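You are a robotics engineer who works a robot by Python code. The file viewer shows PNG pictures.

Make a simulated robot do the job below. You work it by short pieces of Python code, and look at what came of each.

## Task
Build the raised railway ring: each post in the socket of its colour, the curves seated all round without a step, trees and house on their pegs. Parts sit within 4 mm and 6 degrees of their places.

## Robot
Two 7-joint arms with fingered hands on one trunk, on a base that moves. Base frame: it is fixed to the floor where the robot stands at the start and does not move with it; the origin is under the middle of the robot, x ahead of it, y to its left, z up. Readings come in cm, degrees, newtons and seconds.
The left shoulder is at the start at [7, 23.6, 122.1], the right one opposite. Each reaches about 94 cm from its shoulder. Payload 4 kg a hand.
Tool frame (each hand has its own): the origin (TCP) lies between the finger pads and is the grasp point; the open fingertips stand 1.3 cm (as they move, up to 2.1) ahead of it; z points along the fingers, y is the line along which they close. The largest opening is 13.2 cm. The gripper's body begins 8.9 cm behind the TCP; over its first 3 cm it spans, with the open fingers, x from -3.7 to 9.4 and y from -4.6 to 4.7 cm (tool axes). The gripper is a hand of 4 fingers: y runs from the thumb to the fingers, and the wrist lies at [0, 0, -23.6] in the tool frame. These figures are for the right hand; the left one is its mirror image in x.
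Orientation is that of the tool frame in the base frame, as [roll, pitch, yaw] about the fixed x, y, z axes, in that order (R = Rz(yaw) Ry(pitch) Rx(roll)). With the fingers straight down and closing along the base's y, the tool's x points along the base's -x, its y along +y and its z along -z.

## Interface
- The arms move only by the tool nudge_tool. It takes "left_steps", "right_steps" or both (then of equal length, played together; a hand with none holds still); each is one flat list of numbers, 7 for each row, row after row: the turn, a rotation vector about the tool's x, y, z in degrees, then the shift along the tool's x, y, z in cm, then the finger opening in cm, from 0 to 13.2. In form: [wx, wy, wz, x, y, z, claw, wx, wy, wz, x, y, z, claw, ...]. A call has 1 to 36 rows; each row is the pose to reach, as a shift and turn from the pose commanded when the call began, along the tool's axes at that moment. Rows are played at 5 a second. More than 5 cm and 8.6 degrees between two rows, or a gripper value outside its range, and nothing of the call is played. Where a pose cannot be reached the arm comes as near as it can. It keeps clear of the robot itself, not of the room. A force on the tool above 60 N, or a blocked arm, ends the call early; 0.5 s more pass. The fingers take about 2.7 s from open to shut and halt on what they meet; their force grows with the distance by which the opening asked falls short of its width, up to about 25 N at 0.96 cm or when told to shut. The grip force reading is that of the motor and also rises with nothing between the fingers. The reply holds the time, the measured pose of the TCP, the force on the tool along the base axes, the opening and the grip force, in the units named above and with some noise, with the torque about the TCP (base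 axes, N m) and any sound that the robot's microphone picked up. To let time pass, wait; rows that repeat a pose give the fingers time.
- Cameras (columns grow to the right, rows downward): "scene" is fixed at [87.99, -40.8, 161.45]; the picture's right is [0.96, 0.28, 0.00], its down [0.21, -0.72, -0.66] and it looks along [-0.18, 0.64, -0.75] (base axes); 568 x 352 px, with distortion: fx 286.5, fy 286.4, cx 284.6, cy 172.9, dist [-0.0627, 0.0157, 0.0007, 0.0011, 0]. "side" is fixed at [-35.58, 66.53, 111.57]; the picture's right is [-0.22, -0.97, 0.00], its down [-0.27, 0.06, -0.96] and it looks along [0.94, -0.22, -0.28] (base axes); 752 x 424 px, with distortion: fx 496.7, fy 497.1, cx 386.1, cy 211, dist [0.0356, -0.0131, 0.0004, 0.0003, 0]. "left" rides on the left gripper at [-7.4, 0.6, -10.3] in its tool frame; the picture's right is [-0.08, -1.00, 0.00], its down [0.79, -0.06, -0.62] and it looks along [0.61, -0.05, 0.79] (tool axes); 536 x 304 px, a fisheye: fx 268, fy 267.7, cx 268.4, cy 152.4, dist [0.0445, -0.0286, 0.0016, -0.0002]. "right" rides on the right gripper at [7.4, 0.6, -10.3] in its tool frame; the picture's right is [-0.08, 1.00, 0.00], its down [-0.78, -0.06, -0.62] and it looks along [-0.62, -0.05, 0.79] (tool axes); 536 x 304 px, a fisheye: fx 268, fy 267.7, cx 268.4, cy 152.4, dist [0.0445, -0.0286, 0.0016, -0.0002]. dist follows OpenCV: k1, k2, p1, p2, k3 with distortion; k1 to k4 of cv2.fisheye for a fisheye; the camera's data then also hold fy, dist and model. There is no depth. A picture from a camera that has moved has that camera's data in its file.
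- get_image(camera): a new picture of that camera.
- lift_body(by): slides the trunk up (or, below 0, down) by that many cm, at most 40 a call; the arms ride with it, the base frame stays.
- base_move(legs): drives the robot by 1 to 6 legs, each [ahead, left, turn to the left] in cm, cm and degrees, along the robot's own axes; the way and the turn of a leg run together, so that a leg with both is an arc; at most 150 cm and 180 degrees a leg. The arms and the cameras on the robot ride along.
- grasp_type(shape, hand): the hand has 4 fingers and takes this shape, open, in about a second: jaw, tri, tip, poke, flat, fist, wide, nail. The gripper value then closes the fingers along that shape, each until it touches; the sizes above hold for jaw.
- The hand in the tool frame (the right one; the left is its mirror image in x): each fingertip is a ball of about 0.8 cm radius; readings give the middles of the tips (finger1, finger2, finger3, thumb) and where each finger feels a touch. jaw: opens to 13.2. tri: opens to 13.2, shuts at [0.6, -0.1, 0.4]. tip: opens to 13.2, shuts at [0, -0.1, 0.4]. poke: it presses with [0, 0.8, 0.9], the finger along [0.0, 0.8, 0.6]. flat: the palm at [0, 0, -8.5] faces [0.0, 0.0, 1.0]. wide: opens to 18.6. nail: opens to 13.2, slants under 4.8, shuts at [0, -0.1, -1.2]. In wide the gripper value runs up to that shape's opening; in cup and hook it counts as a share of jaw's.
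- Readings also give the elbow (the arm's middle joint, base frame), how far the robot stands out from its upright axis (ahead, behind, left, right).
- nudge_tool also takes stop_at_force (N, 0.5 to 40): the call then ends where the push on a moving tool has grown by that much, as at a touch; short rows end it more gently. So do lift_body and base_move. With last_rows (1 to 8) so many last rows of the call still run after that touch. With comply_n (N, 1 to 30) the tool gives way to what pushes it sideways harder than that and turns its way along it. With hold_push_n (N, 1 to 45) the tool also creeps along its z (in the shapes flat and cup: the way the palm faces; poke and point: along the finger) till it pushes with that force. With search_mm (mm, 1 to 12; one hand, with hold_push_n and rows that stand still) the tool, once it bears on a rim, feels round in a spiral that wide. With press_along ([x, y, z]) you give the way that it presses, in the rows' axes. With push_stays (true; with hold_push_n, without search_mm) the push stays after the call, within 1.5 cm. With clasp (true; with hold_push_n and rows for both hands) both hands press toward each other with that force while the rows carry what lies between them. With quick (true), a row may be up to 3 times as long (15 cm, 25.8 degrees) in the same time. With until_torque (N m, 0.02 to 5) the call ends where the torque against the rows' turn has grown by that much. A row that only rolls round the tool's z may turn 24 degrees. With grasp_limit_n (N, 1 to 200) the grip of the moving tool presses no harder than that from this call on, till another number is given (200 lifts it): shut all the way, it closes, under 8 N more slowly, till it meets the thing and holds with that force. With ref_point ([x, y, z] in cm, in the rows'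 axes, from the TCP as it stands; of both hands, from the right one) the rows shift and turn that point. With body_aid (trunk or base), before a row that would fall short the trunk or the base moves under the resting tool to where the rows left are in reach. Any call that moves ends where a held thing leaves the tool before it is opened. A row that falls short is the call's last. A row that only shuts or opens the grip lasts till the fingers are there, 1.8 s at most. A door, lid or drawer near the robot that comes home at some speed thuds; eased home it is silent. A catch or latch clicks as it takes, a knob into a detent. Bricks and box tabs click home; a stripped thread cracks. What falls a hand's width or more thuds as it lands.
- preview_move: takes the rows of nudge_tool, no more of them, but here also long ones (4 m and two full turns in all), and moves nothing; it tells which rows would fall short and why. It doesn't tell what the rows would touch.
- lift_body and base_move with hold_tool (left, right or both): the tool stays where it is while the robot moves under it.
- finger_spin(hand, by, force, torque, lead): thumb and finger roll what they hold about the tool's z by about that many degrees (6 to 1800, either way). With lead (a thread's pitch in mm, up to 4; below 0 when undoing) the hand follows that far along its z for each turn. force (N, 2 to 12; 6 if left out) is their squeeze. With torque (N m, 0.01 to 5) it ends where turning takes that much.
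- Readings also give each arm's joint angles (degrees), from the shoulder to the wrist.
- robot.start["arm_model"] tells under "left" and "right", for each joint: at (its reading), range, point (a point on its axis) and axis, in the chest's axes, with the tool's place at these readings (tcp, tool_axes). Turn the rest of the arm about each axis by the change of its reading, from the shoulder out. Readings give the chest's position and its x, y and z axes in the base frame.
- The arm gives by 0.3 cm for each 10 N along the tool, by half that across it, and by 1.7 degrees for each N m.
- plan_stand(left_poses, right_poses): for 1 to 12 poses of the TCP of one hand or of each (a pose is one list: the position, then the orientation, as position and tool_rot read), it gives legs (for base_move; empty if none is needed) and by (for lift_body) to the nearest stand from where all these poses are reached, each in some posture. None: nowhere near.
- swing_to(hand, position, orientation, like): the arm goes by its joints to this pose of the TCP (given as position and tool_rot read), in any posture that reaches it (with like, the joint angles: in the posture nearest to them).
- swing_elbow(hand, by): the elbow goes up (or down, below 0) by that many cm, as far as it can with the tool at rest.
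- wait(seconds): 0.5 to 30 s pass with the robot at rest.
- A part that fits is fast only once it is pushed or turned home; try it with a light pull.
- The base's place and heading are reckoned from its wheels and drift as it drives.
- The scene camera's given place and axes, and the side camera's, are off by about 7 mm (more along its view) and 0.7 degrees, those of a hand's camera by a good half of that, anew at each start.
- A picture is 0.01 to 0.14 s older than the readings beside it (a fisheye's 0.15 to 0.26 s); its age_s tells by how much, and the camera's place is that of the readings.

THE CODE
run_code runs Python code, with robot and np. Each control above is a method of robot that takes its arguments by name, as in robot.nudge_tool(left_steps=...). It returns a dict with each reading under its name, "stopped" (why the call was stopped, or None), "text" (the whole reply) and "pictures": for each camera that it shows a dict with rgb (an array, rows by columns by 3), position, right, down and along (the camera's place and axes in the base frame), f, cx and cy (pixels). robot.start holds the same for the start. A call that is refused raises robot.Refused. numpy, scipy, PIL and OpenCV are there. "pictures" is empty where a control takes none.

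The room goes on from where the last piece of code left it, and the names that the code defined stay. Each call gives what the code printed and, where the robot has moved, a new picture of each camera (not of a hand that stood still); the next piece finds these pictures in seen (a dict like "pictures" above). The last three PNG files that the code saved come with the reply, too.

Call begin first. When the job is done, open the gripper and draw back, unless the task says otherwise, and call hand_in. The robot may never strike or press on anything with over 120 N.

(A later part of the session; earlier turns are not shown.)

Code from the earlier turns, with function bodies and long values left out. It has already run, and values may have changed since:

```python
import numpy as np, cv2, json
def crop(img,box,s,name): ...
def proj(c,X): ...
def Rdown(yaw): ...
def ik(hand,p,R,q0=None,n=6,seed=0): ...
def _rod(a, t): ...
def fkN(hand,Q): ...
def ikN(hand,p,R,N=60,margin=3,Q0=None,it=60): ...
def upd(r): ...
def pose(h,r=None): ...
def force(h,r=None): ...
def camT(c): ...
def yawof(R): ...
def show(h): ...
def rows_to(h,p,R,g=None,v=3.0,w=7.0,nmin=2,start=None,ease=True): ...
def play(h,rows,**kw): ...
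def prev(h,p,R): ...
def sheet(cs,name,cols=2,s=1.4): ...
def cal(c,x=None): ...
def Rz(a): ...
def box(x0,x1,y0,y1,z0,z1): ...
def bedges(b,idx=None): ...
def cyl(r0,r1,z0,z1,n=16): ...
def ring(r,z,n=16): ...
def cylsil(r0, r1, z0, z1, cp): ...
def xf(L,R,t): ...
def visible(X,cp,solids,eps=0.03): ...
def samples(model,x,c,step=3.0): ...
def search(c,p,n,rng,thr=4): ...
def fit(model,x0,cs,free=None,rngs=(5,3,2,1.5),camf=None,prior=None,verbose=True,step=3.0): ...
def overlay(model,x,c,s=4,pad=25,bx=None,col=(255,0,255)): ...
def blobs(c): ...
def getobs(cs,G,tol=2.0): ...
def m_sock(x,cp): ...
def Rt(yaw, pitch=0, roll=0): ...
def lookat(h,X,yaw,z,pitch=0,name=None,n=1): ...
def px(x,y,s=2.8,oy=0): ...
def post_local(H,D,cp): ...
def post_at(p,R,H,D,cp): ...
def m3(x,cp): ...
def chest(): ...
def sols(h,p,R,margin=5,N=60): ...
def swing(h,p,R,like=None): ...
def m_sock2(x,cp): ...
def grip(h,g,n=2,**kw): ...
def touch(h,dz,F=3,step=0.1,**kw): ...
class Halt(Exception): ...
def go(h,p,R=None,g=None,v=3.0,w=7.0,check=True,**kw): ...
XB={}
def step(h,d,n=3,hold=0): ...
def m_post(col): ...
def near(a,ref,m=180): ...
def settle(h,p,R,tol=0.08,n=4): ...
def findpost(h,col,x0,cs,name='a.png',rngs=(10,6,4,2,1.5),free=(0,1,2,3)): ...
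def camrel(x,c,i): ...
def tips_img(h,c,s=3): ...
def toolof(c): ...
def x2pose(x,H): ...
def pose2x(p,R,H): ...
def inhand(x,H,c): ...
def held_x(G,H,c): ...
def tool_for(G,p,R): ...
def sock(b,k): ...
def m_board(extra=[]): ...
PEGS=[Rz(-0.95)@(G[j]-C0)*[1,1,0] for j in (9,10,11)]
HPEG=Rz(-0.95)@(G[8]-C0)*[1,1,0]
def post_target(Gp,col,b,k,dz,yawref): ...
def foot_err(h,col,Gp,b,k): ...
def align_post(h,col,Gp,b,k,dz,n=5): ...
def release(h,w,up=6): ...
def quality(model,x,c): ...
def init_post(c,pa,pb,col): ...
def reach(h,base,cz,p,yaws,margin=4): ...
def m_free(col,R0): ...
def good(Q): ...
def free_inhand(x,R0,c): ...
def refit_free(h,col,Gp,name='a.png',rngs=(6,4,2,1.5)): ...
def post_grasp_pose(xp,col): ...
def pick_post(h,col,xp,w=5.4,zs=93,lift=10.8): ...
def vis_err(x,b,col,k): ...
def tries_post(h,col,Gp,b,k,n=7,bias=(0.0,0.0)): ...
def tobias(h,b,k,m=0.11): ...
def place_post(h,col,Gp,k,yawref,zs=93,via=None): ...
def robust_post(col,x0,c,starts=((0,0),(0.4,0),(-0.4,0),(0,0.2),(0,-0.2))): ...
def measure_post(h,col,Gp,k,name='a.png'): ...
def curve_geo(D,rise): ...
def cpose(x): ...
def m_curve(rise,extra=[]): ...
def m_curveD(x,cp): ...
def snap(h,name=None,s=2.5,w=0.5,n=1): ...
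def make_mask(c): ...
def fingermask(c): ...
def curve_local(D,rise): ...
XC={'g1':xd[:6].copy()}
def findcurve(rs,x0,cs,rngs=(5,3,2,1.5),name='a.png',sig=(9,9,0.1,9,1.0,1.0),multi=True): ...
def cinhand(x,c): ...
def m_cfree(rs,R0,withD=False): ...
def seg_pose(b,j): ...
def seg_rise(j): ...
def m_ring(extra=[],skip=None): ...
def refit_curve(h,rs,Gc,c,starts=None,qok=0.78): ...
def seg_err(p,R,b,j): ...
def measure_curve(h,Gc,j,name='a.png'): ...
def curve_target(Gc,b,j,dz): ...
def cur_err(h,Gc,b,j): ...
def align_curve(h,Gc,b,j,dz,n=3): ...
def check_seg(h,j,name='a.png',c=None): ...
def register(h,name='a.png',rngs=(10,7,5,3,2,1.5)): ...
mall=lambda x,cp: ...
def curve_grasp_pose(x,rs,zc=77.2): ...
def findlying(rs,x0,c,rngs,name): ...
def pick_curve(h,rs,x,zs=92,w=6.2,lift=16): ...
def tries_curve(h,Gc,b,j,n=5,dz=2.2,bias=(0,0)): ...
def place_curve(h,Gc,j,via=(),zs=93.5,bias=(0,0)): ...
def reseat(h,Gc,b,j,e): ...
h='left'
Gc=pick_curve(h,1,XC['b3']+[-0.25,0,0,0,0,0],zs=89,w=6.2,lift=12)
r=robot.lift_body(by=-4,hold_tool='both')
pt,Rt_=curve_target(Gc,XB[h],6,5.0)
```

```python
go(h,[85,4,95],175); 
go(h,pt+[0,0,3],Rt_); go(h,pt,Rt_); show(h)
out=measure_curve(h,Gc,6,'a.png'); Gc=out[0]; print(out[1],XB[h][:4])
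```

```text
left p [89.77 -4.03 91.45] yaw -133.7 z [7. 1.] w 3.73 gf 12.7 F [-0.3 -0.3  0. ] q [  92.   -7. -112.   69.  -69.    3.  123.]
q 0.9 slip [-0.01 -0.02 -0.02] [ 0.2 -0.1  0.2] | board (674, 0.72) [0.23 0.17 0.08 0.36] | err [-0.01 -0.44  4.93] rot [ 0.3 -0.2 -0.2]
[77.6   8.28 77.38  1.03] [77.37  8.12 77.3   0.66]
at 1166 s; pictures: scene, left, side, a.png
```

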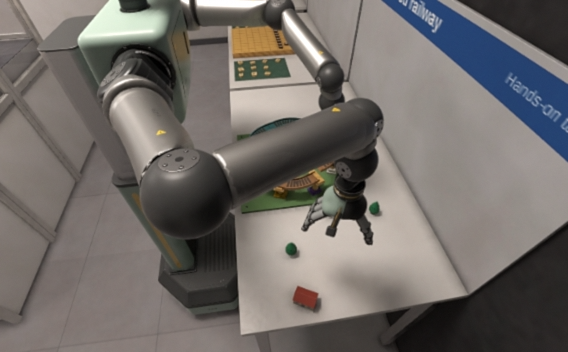

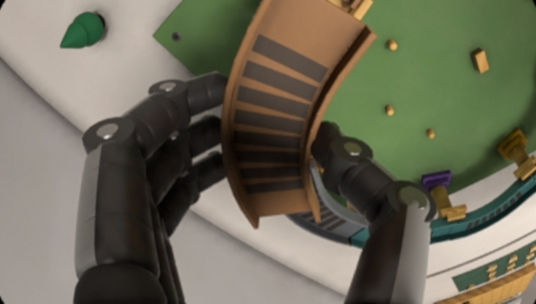

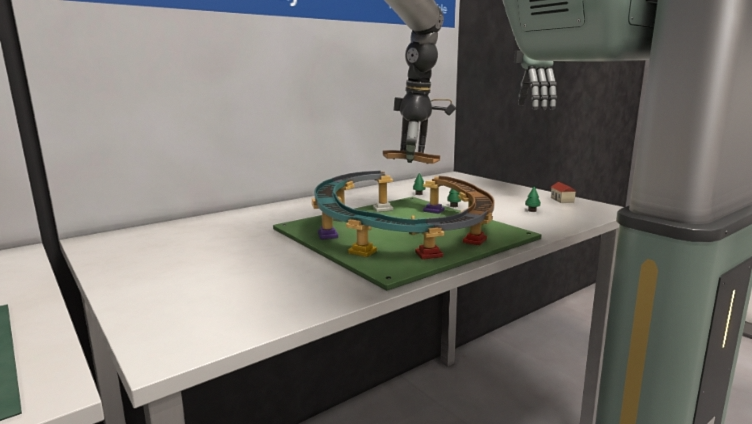

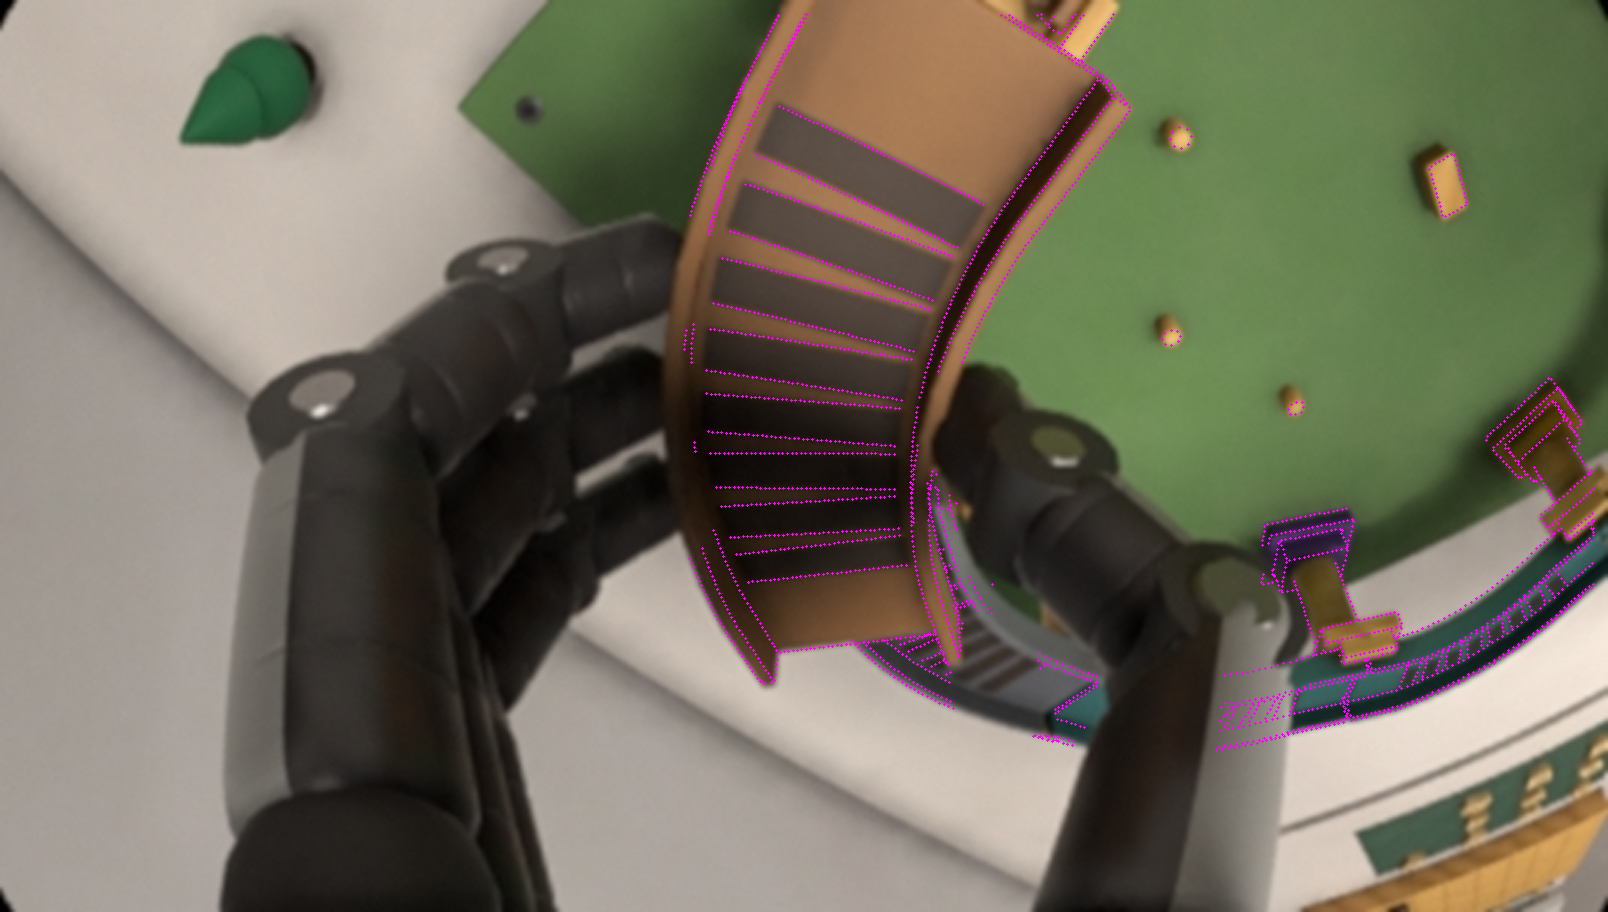

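```python
XB['left'][:2]+=[0.2,0.15]; XB['left'][3]=0.85
Gc,b,e,ok=place_curve(h,Gc,6,via=[],zs=91.5,bias=(0,-0.11))
print(e,ok); show(h)
```

```text
q 0.91 slip [ 0.01 -0.05  0.  ] [-0.1 -0.5 -0.2] | board (771, 0.68) [-0.01 -0.02  0.01  0.31] | err [-0.29 -0.04  2.36] rot [-0.1 -0.1 -0.4]
aligned [ 0.08 -0.15  1.92] [-0.12 -0.08  0.16]
q 0.9 slip [ 0.01 -0.    0.01] [0.3 0.1 0. ] | board (868, 0.66) [ 0.04 -0.03  0.1  -0.02] | err [ 0.05 -0.16  1.81] rot [0.2 0.  0.3]
aligned [-0.04  0.02  1.71] [-0.18 -0.02 -0.18]
STOPPED: stopped in row 28 (left hand): the force on the tool changed by as much as was asked; the commanded pose now lies on the row's line, as far along as the tool got
q 0.89 slip [ 0.01  0.   -0.02] [0.5 0.4 0. ] | board (987, 0.66) [ 0.01 -0.2   0.04  0.18] | err [-0.08 -0.01 -0.11] rot [ 0.4  0.4 -0.3]
SEATED [ 0.1 -0.6  0.6] [0.04, 0.03, -0.01]
left p [90.16 -3.89 86.37] yaw -133.8 z [6.2 0.9] w 3.69 gf 12.0 F [ 0.1 -0.6  0.6] q [  87.   -9. -116.   62.  -65.    2.  119.]
[-0.08 -0.01 -0.11] True
left p [90.16 -3.89 86.37] yaw -133.8 z [6.2 0.9] w 3.69 gf 12.0 F [ 0.1 -0.6  0.6] q [  87.   -9. -116.   62.  -65.    2.  119.]
at 1179 s; pictures: scene, left, side, a.png, b.png
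```

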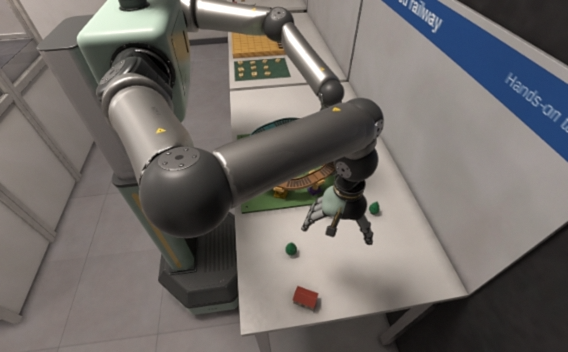

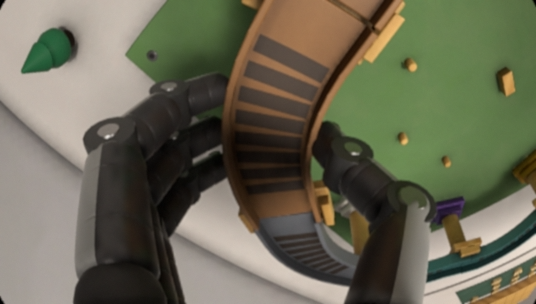

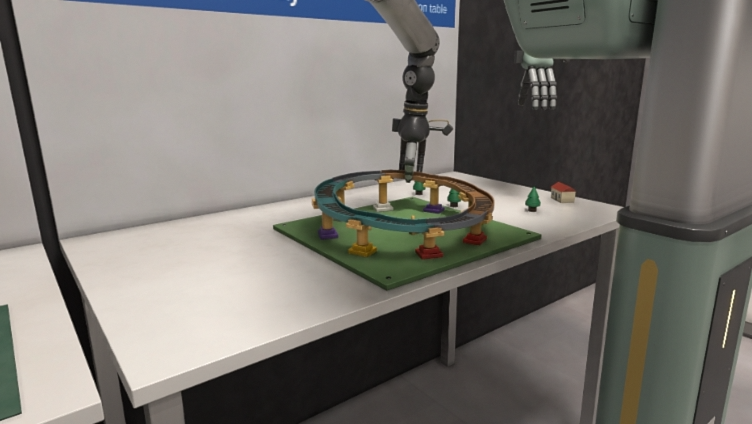

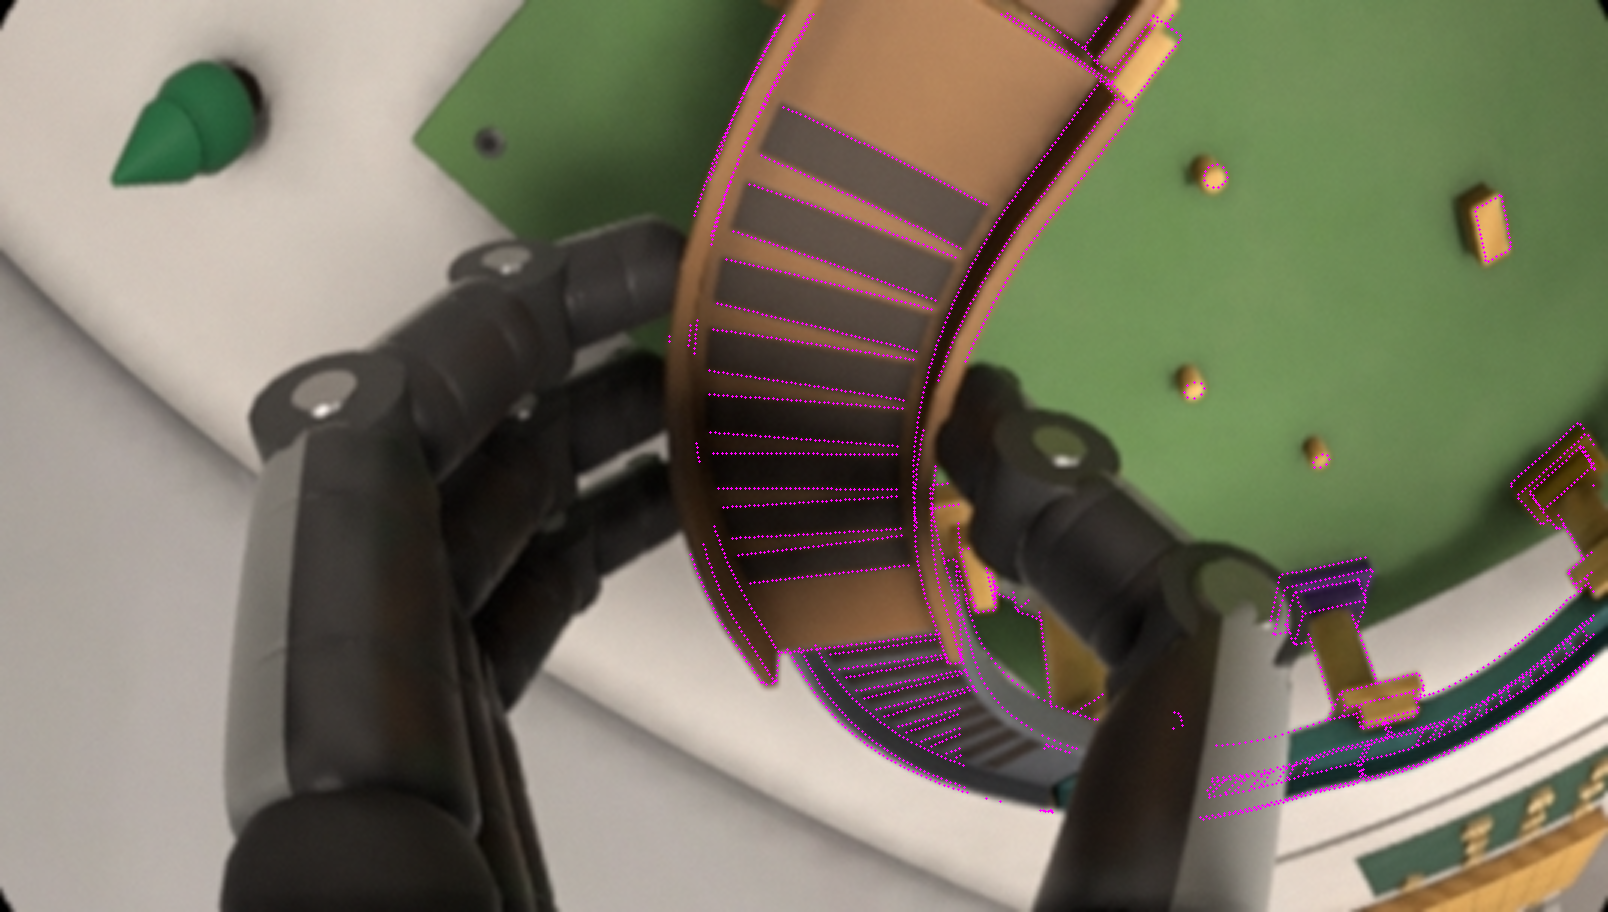

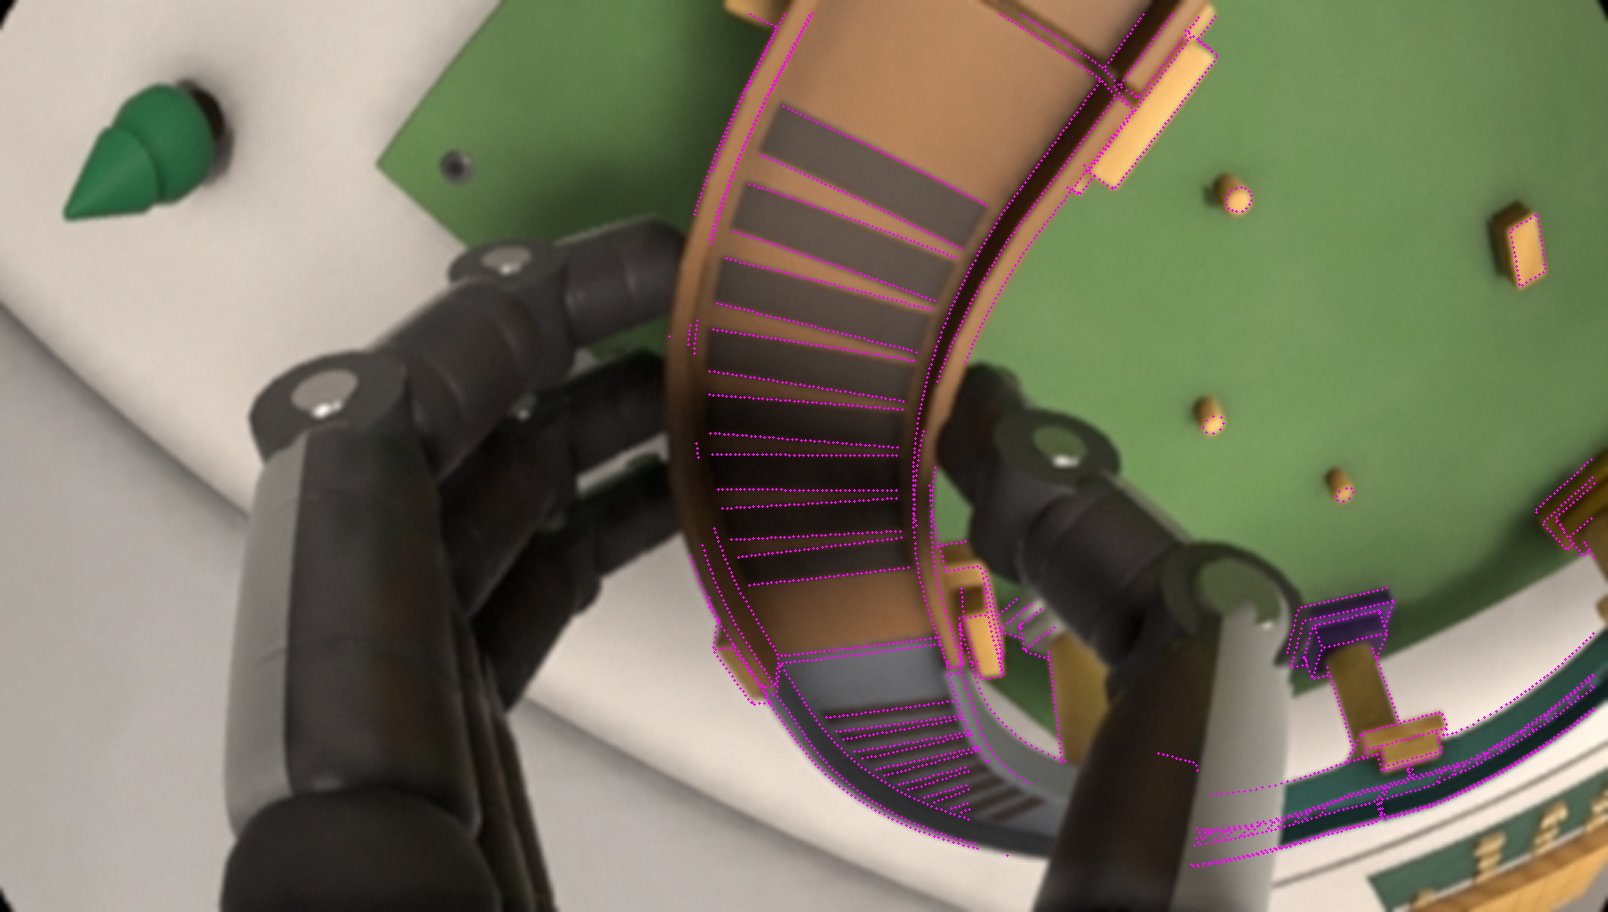

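```python
release(h,6.2,5); check_seg(h,6,'a.png'); go(h,pose(h)[0]+[0,0,4.5]); show(h)
go(h,[84,8,97],170); go(h,[76,28,98],100,g=13.2); show(h)
register('left','b.png')
```

```text
seg 6 (589, 0.91) err [ 0.01 -0.05 -0.15] rot [-0.   2.5  0. ] board [-0.03 -0.01  0.01  0.1 ]
left p [90.03 -3.75 95.95] yaw -133.8 z [6.3 0.9] w 6.11 gf 0.0 F [0.2 1.  0.4] q [  97.   -6. -111.   71.  -71.    7.  123.]
left p [76.37 28.02 98.32] yaw 99.9 z [0.1 0.2] w 13.22 gf 0.1 F [ 0.3 -0.3 -1.1] q [ 114.   48. -126.  124.  -67.    4.  -10.]
board [77.44  8.43 77.18  1.15] shift [-0.13  0.16 -0.12  0.3 ] (2387, 0.75)
at 1191 s; pictures: scene, left, side, a.png, b.png
```

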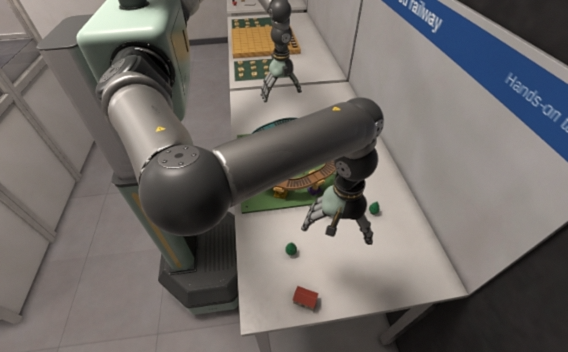

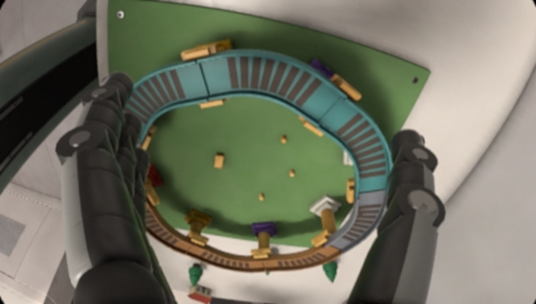

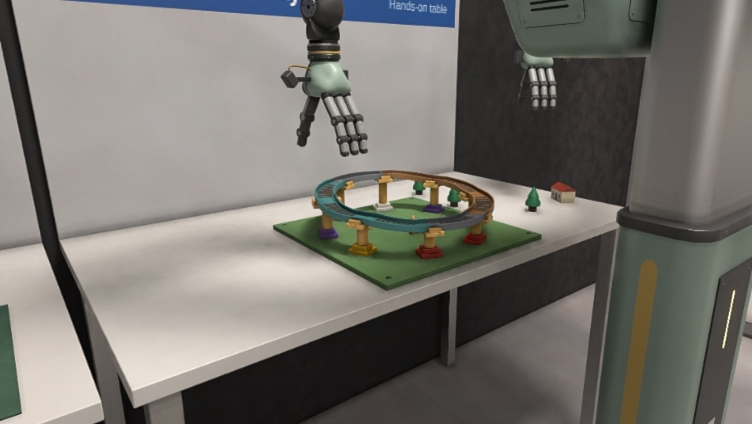

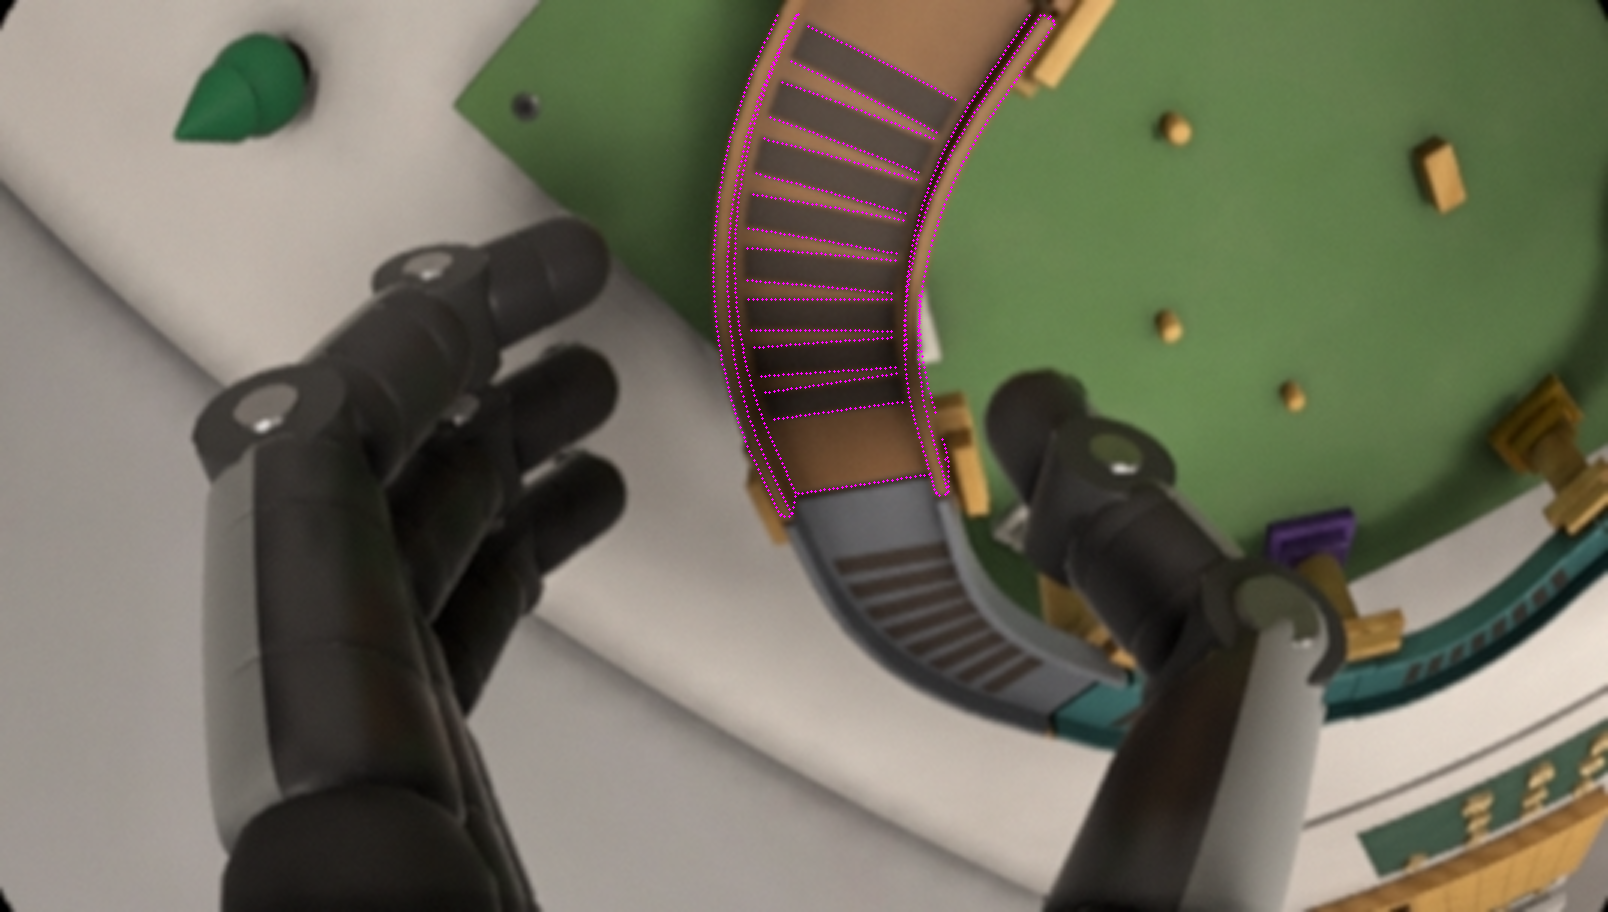

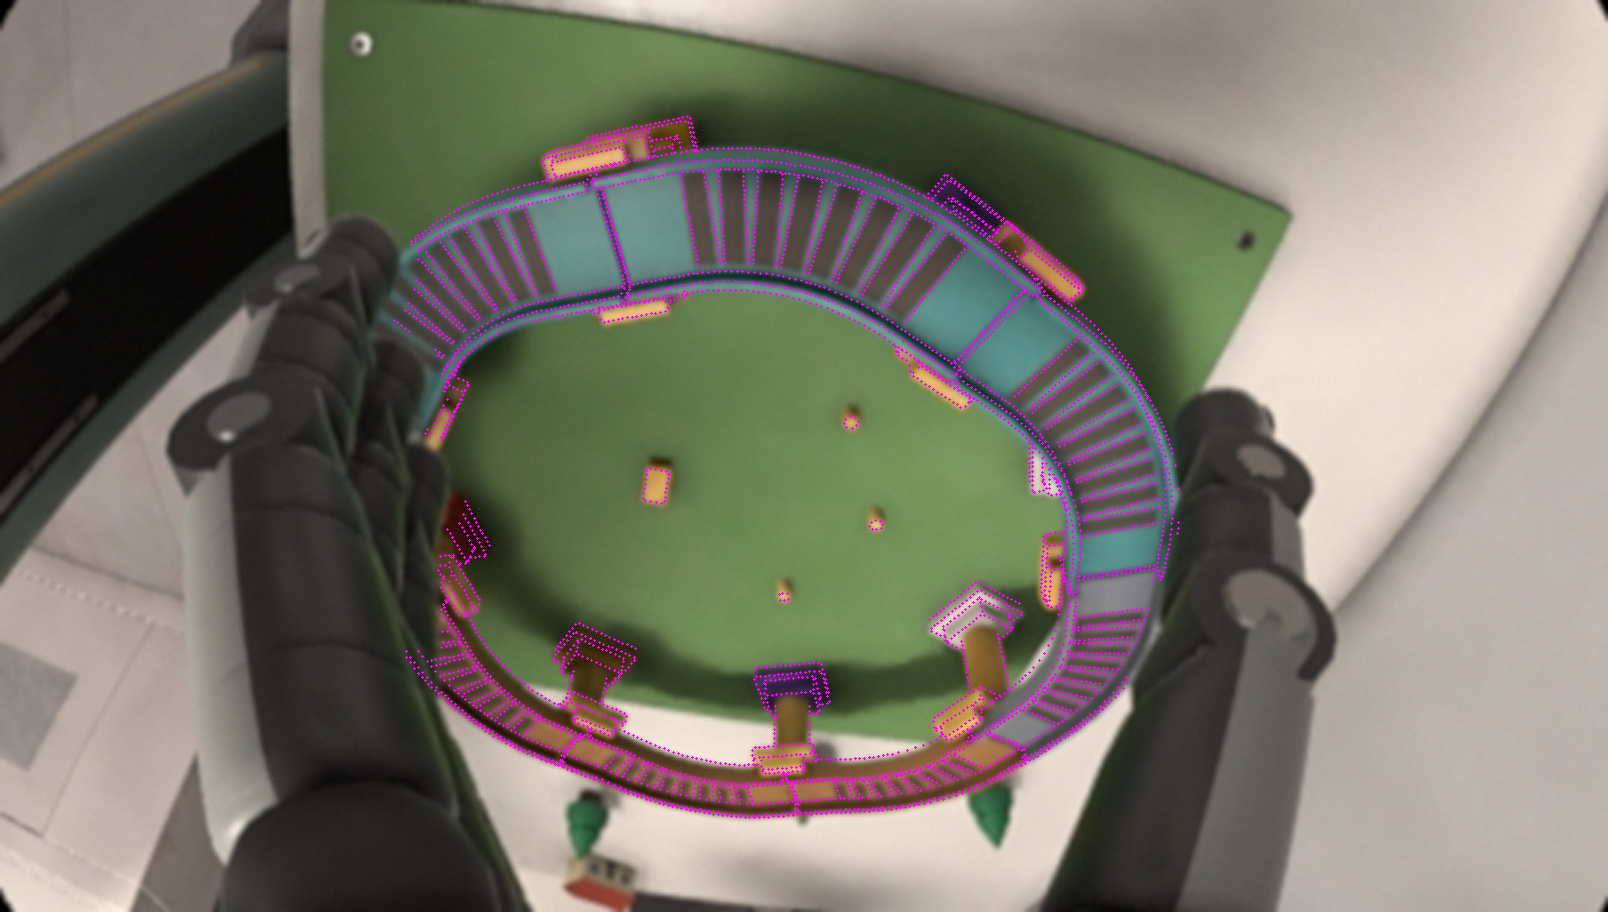

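```python
go('left',[74,40,98],95)
h='right'
T1=np.array([71.5,-30.5,79.0])
cs=[]
for yaw,z,pitch in [(60,92,0),(60,87,0),(0,88,0)]:
    try:
        c=lookat(h,T1,yaw,z,pitch) if z>=92 else None
    except Halt as e: print(e)
    if c is not None: cs.append(c)
show(h)
sheet(cs,'a.png',1,2.5)
import dis
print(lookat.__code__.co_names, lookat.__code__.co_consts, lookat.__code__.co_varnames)
print(Rt(60,20).round(2), Rt(60,0).round(2))
```

```text
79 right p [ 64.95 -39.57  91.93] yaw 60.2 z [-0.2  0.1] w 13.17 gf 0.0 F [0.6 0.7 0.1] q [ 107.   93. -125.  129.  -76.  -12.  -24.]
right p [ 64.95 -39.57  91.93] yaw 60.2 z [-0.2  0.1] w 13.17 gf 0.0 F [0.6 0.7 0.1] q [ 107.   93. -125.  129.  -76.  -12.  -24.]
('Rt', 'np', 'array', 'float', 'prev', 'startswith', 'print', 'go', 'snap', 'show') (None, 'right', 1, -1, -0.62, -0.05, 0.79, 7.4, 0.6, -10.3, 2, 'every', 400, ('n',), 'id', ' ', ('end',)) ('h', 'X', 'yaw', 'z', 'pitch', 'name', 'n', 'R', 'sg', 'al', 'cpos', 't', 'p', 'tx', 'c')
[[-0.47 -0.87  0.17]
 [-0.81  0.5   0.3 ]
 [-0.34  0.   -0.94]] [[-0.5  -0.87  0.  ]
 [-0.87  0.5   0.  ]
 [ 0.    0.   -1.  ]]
at 1196 s; pictures: scene, right, left, side, a.png
```

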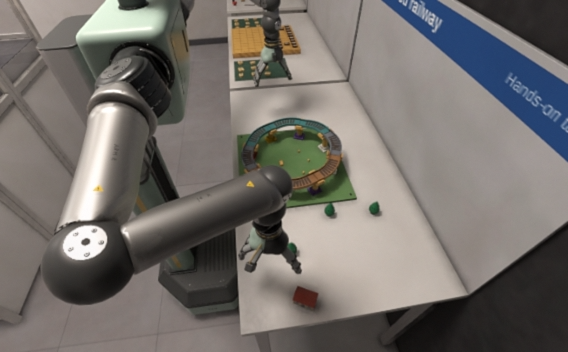

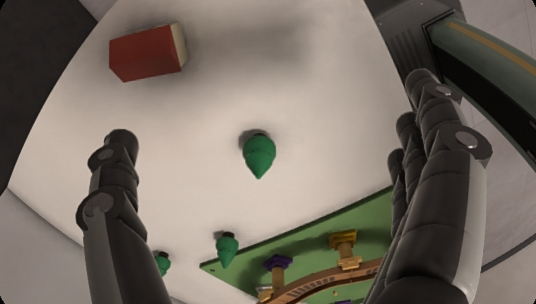

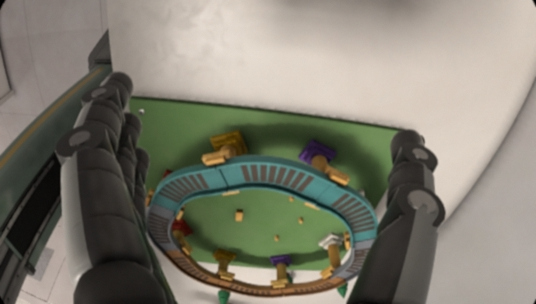

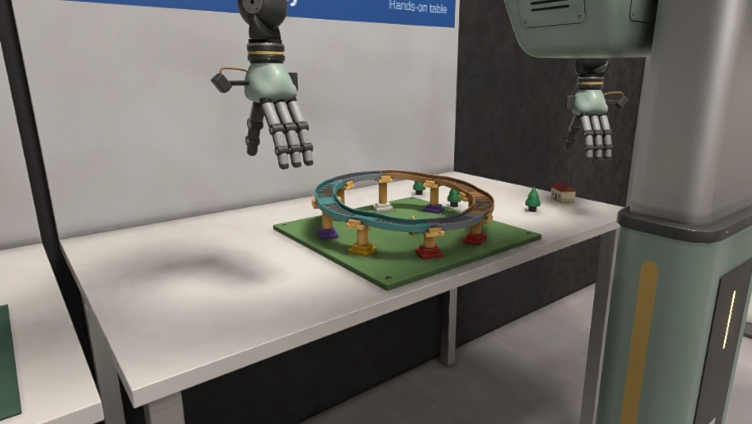

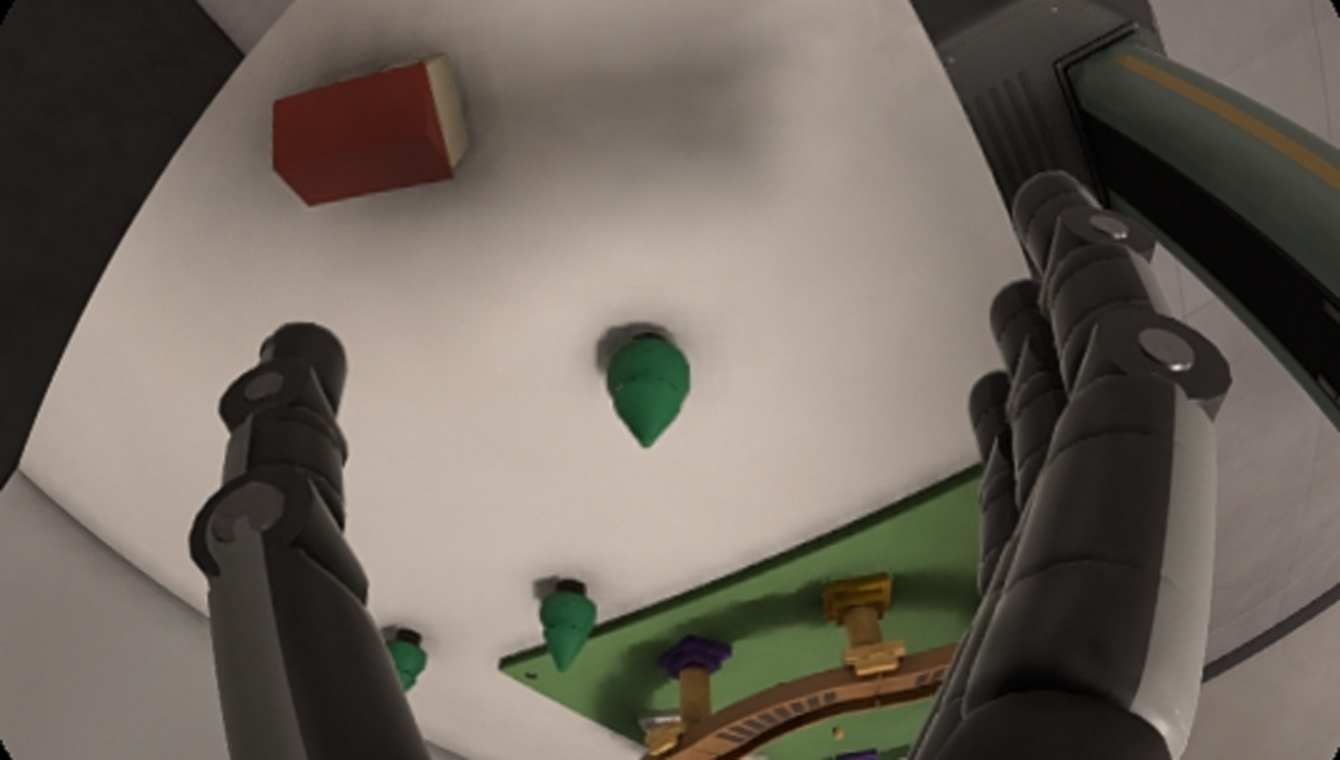

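```python
go(h,[72,-34,93],80); 
r=robot.lift_body(by=3,hold_tool='both'); upd(r)
go(h,[80,-33,92],140); show(h)
c1=lookat(h,T1,180,89,20)
c2=lookat(h,T1,180,83.5,25,n=3)
sheet([c1,c2],'a.png',1,2.5)
p=proj(c2,T1[None])[0] if np.ndim(proj(c2,T1[None]))>1 else proj(c2,T1)
print(p)
crop(c2['rgb'],(int(p[0]-60),int(p[1]-70),int(p[0]+60),int(p[1]+80)),7,'b.png')
```

```text
right p [ 79.95 -32.9   92.2 ] yaw 139.9 z [-0.2  0.2] w 13.17 gf 0.1 F [-0.3 -0.9 -0.2] q [  96.   62. -120.  107.  -65.   -4.  -95.]
80 right p [ 88.84 -31.49  88.8 ] yaw -179.8 z [-19.4  -0.2] w 13.17 gf 0.0 F [-0.1 -0.9 -0.1] q [  89.   27. -132.   54.  -72.   33. -152.]
81 right p [ 81.34 -31.14  83.67] yaw -179.8 z [-24.2   0.2] w 13.17 gf 0.1 F [ 0.1 -0.4  0.2] q [  84.   32. -130.   65.  -70.   27. -147.]
[268.76 150.  ]
at 1206 s; pictures: scene, right, side, a.png, b.png
```

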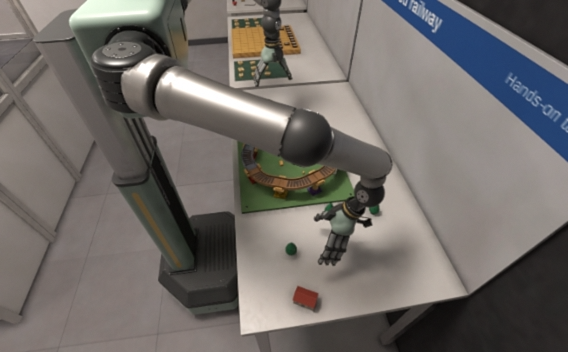

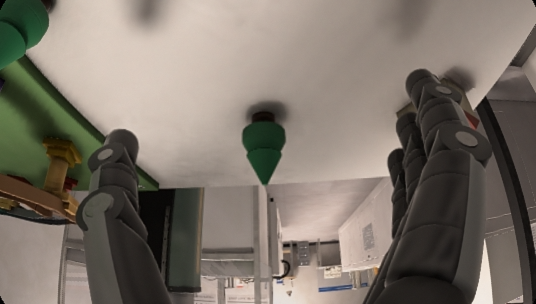

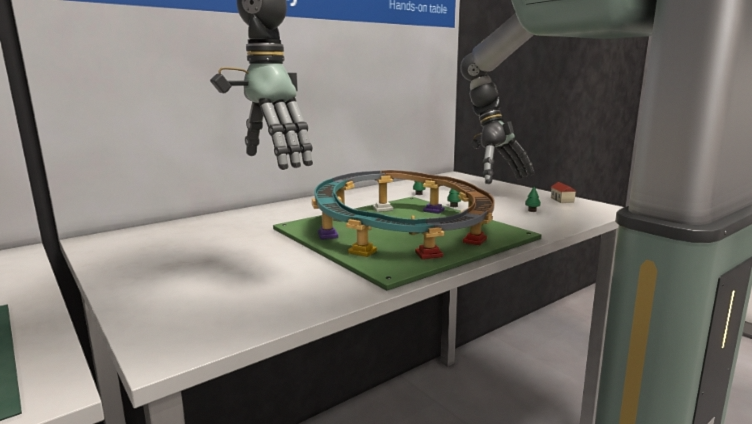

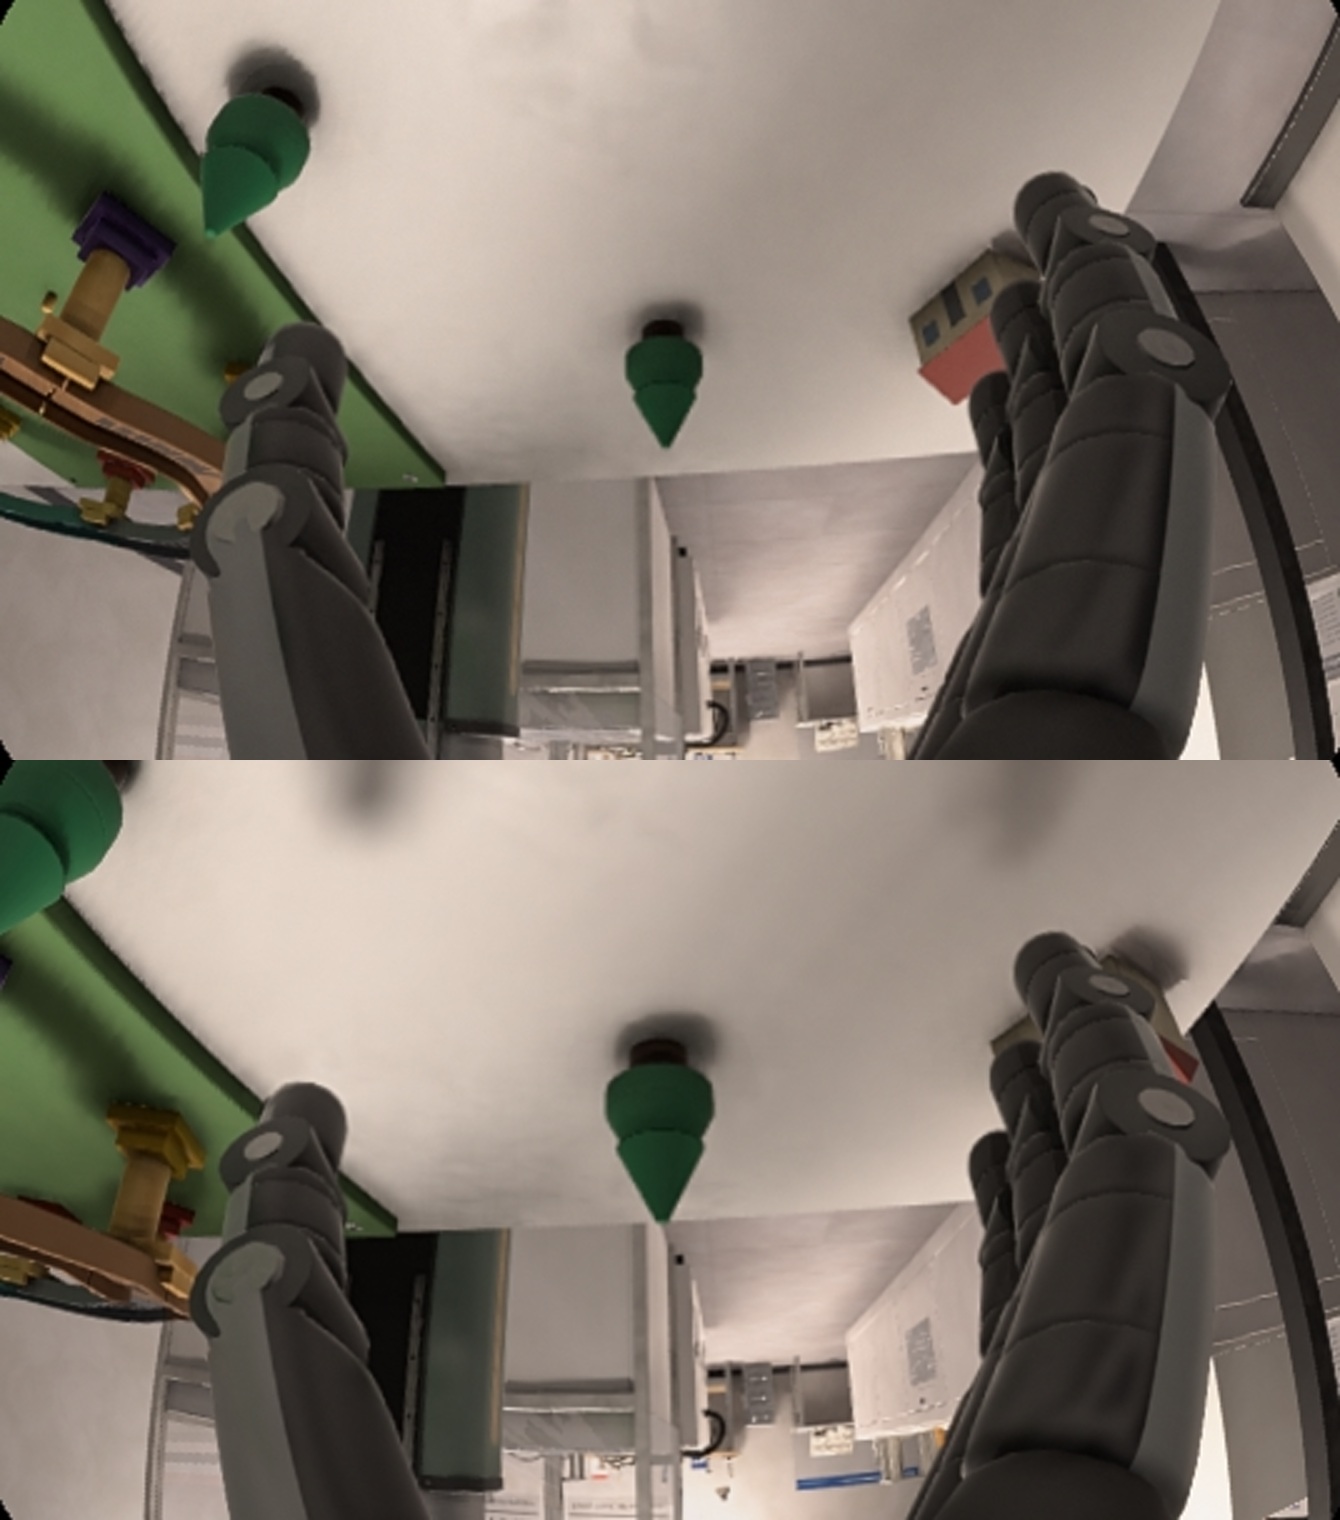

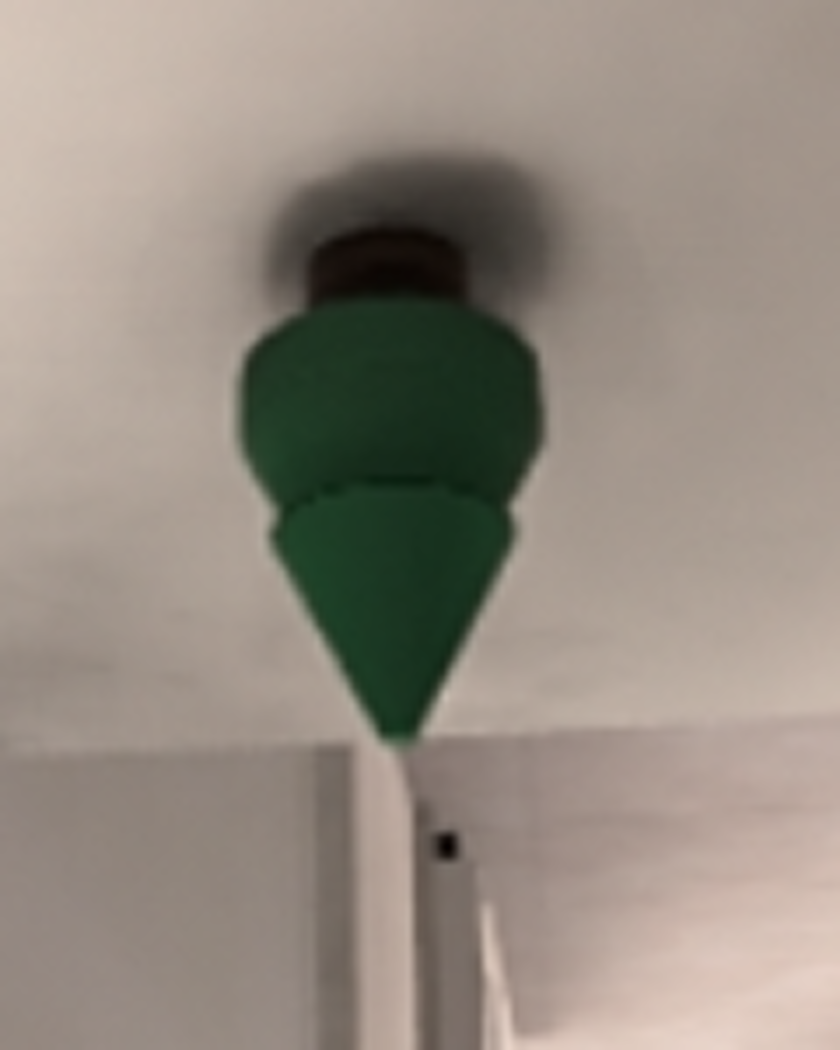

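```python
go(h,pose(h)[0]+[0,0,9]); 
o=m_ring()(XB['right'][:4],np.array([70,-20,100.]))
print(type(o),len(o),[type(a) for a in o],[len(a) for a in o])
print(type(o[0][0]),np.shape(o[0][0]),o[0][0]); print(type(o[1][0]),o[1][0] if not isinstance(o[1][0],np.ndarray) else o[1][0].shape)
print(np.shape(ring(1,0)),np.shape(cylsil(1,1,0,1,np.array([10,0,5.]))),np.shape(cyl(1,1,0,1)),np.shape(box(0,1,0,1,0,1)),np.shape(bedges(box(0,1,0,1,0,1))))
import dis
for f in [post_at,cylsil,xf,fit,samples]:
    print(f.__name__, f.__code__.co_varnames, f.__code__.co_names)
print(PEGS,HPEG)
```

```text
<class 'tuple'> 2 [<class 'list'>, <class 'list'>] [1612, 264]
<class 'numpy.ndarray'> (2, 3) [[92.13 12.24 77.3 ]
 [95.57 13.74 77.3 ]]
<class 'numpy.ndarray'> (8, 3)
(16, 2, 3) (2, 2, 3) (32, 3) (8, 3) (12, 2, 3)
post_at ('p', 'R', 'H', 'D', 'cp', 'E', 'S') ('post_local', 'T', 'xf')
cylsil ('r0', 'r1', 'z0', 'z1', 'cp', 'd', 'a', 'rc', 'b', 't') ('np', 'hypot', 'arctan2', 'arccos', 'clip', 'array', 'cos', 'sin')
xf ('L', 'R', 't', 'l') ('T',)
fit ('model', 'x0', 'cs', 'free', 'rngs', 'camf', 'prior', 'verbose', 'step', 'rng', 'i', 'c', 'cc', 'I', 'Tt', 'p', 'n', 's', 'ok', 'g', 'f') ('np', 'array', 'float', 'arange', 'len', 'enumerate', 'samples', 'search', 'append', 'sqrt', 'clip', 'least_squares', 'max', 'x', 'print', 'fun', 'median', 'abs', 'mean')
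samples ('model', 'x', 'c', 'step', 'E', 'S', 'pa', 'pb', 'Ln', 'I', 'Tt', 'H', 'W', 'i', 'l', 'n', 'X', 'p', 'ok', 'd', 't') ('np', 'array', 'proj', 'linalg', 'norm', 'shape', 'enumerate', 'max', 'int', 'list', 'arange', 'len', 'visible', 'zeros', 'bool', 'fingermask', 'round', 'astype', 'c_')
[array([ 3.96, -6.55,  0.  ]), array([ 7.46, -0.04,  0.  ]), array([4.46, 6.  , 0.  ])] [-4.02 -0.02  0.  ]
at 1208 s; pictures: scene, right, side
```

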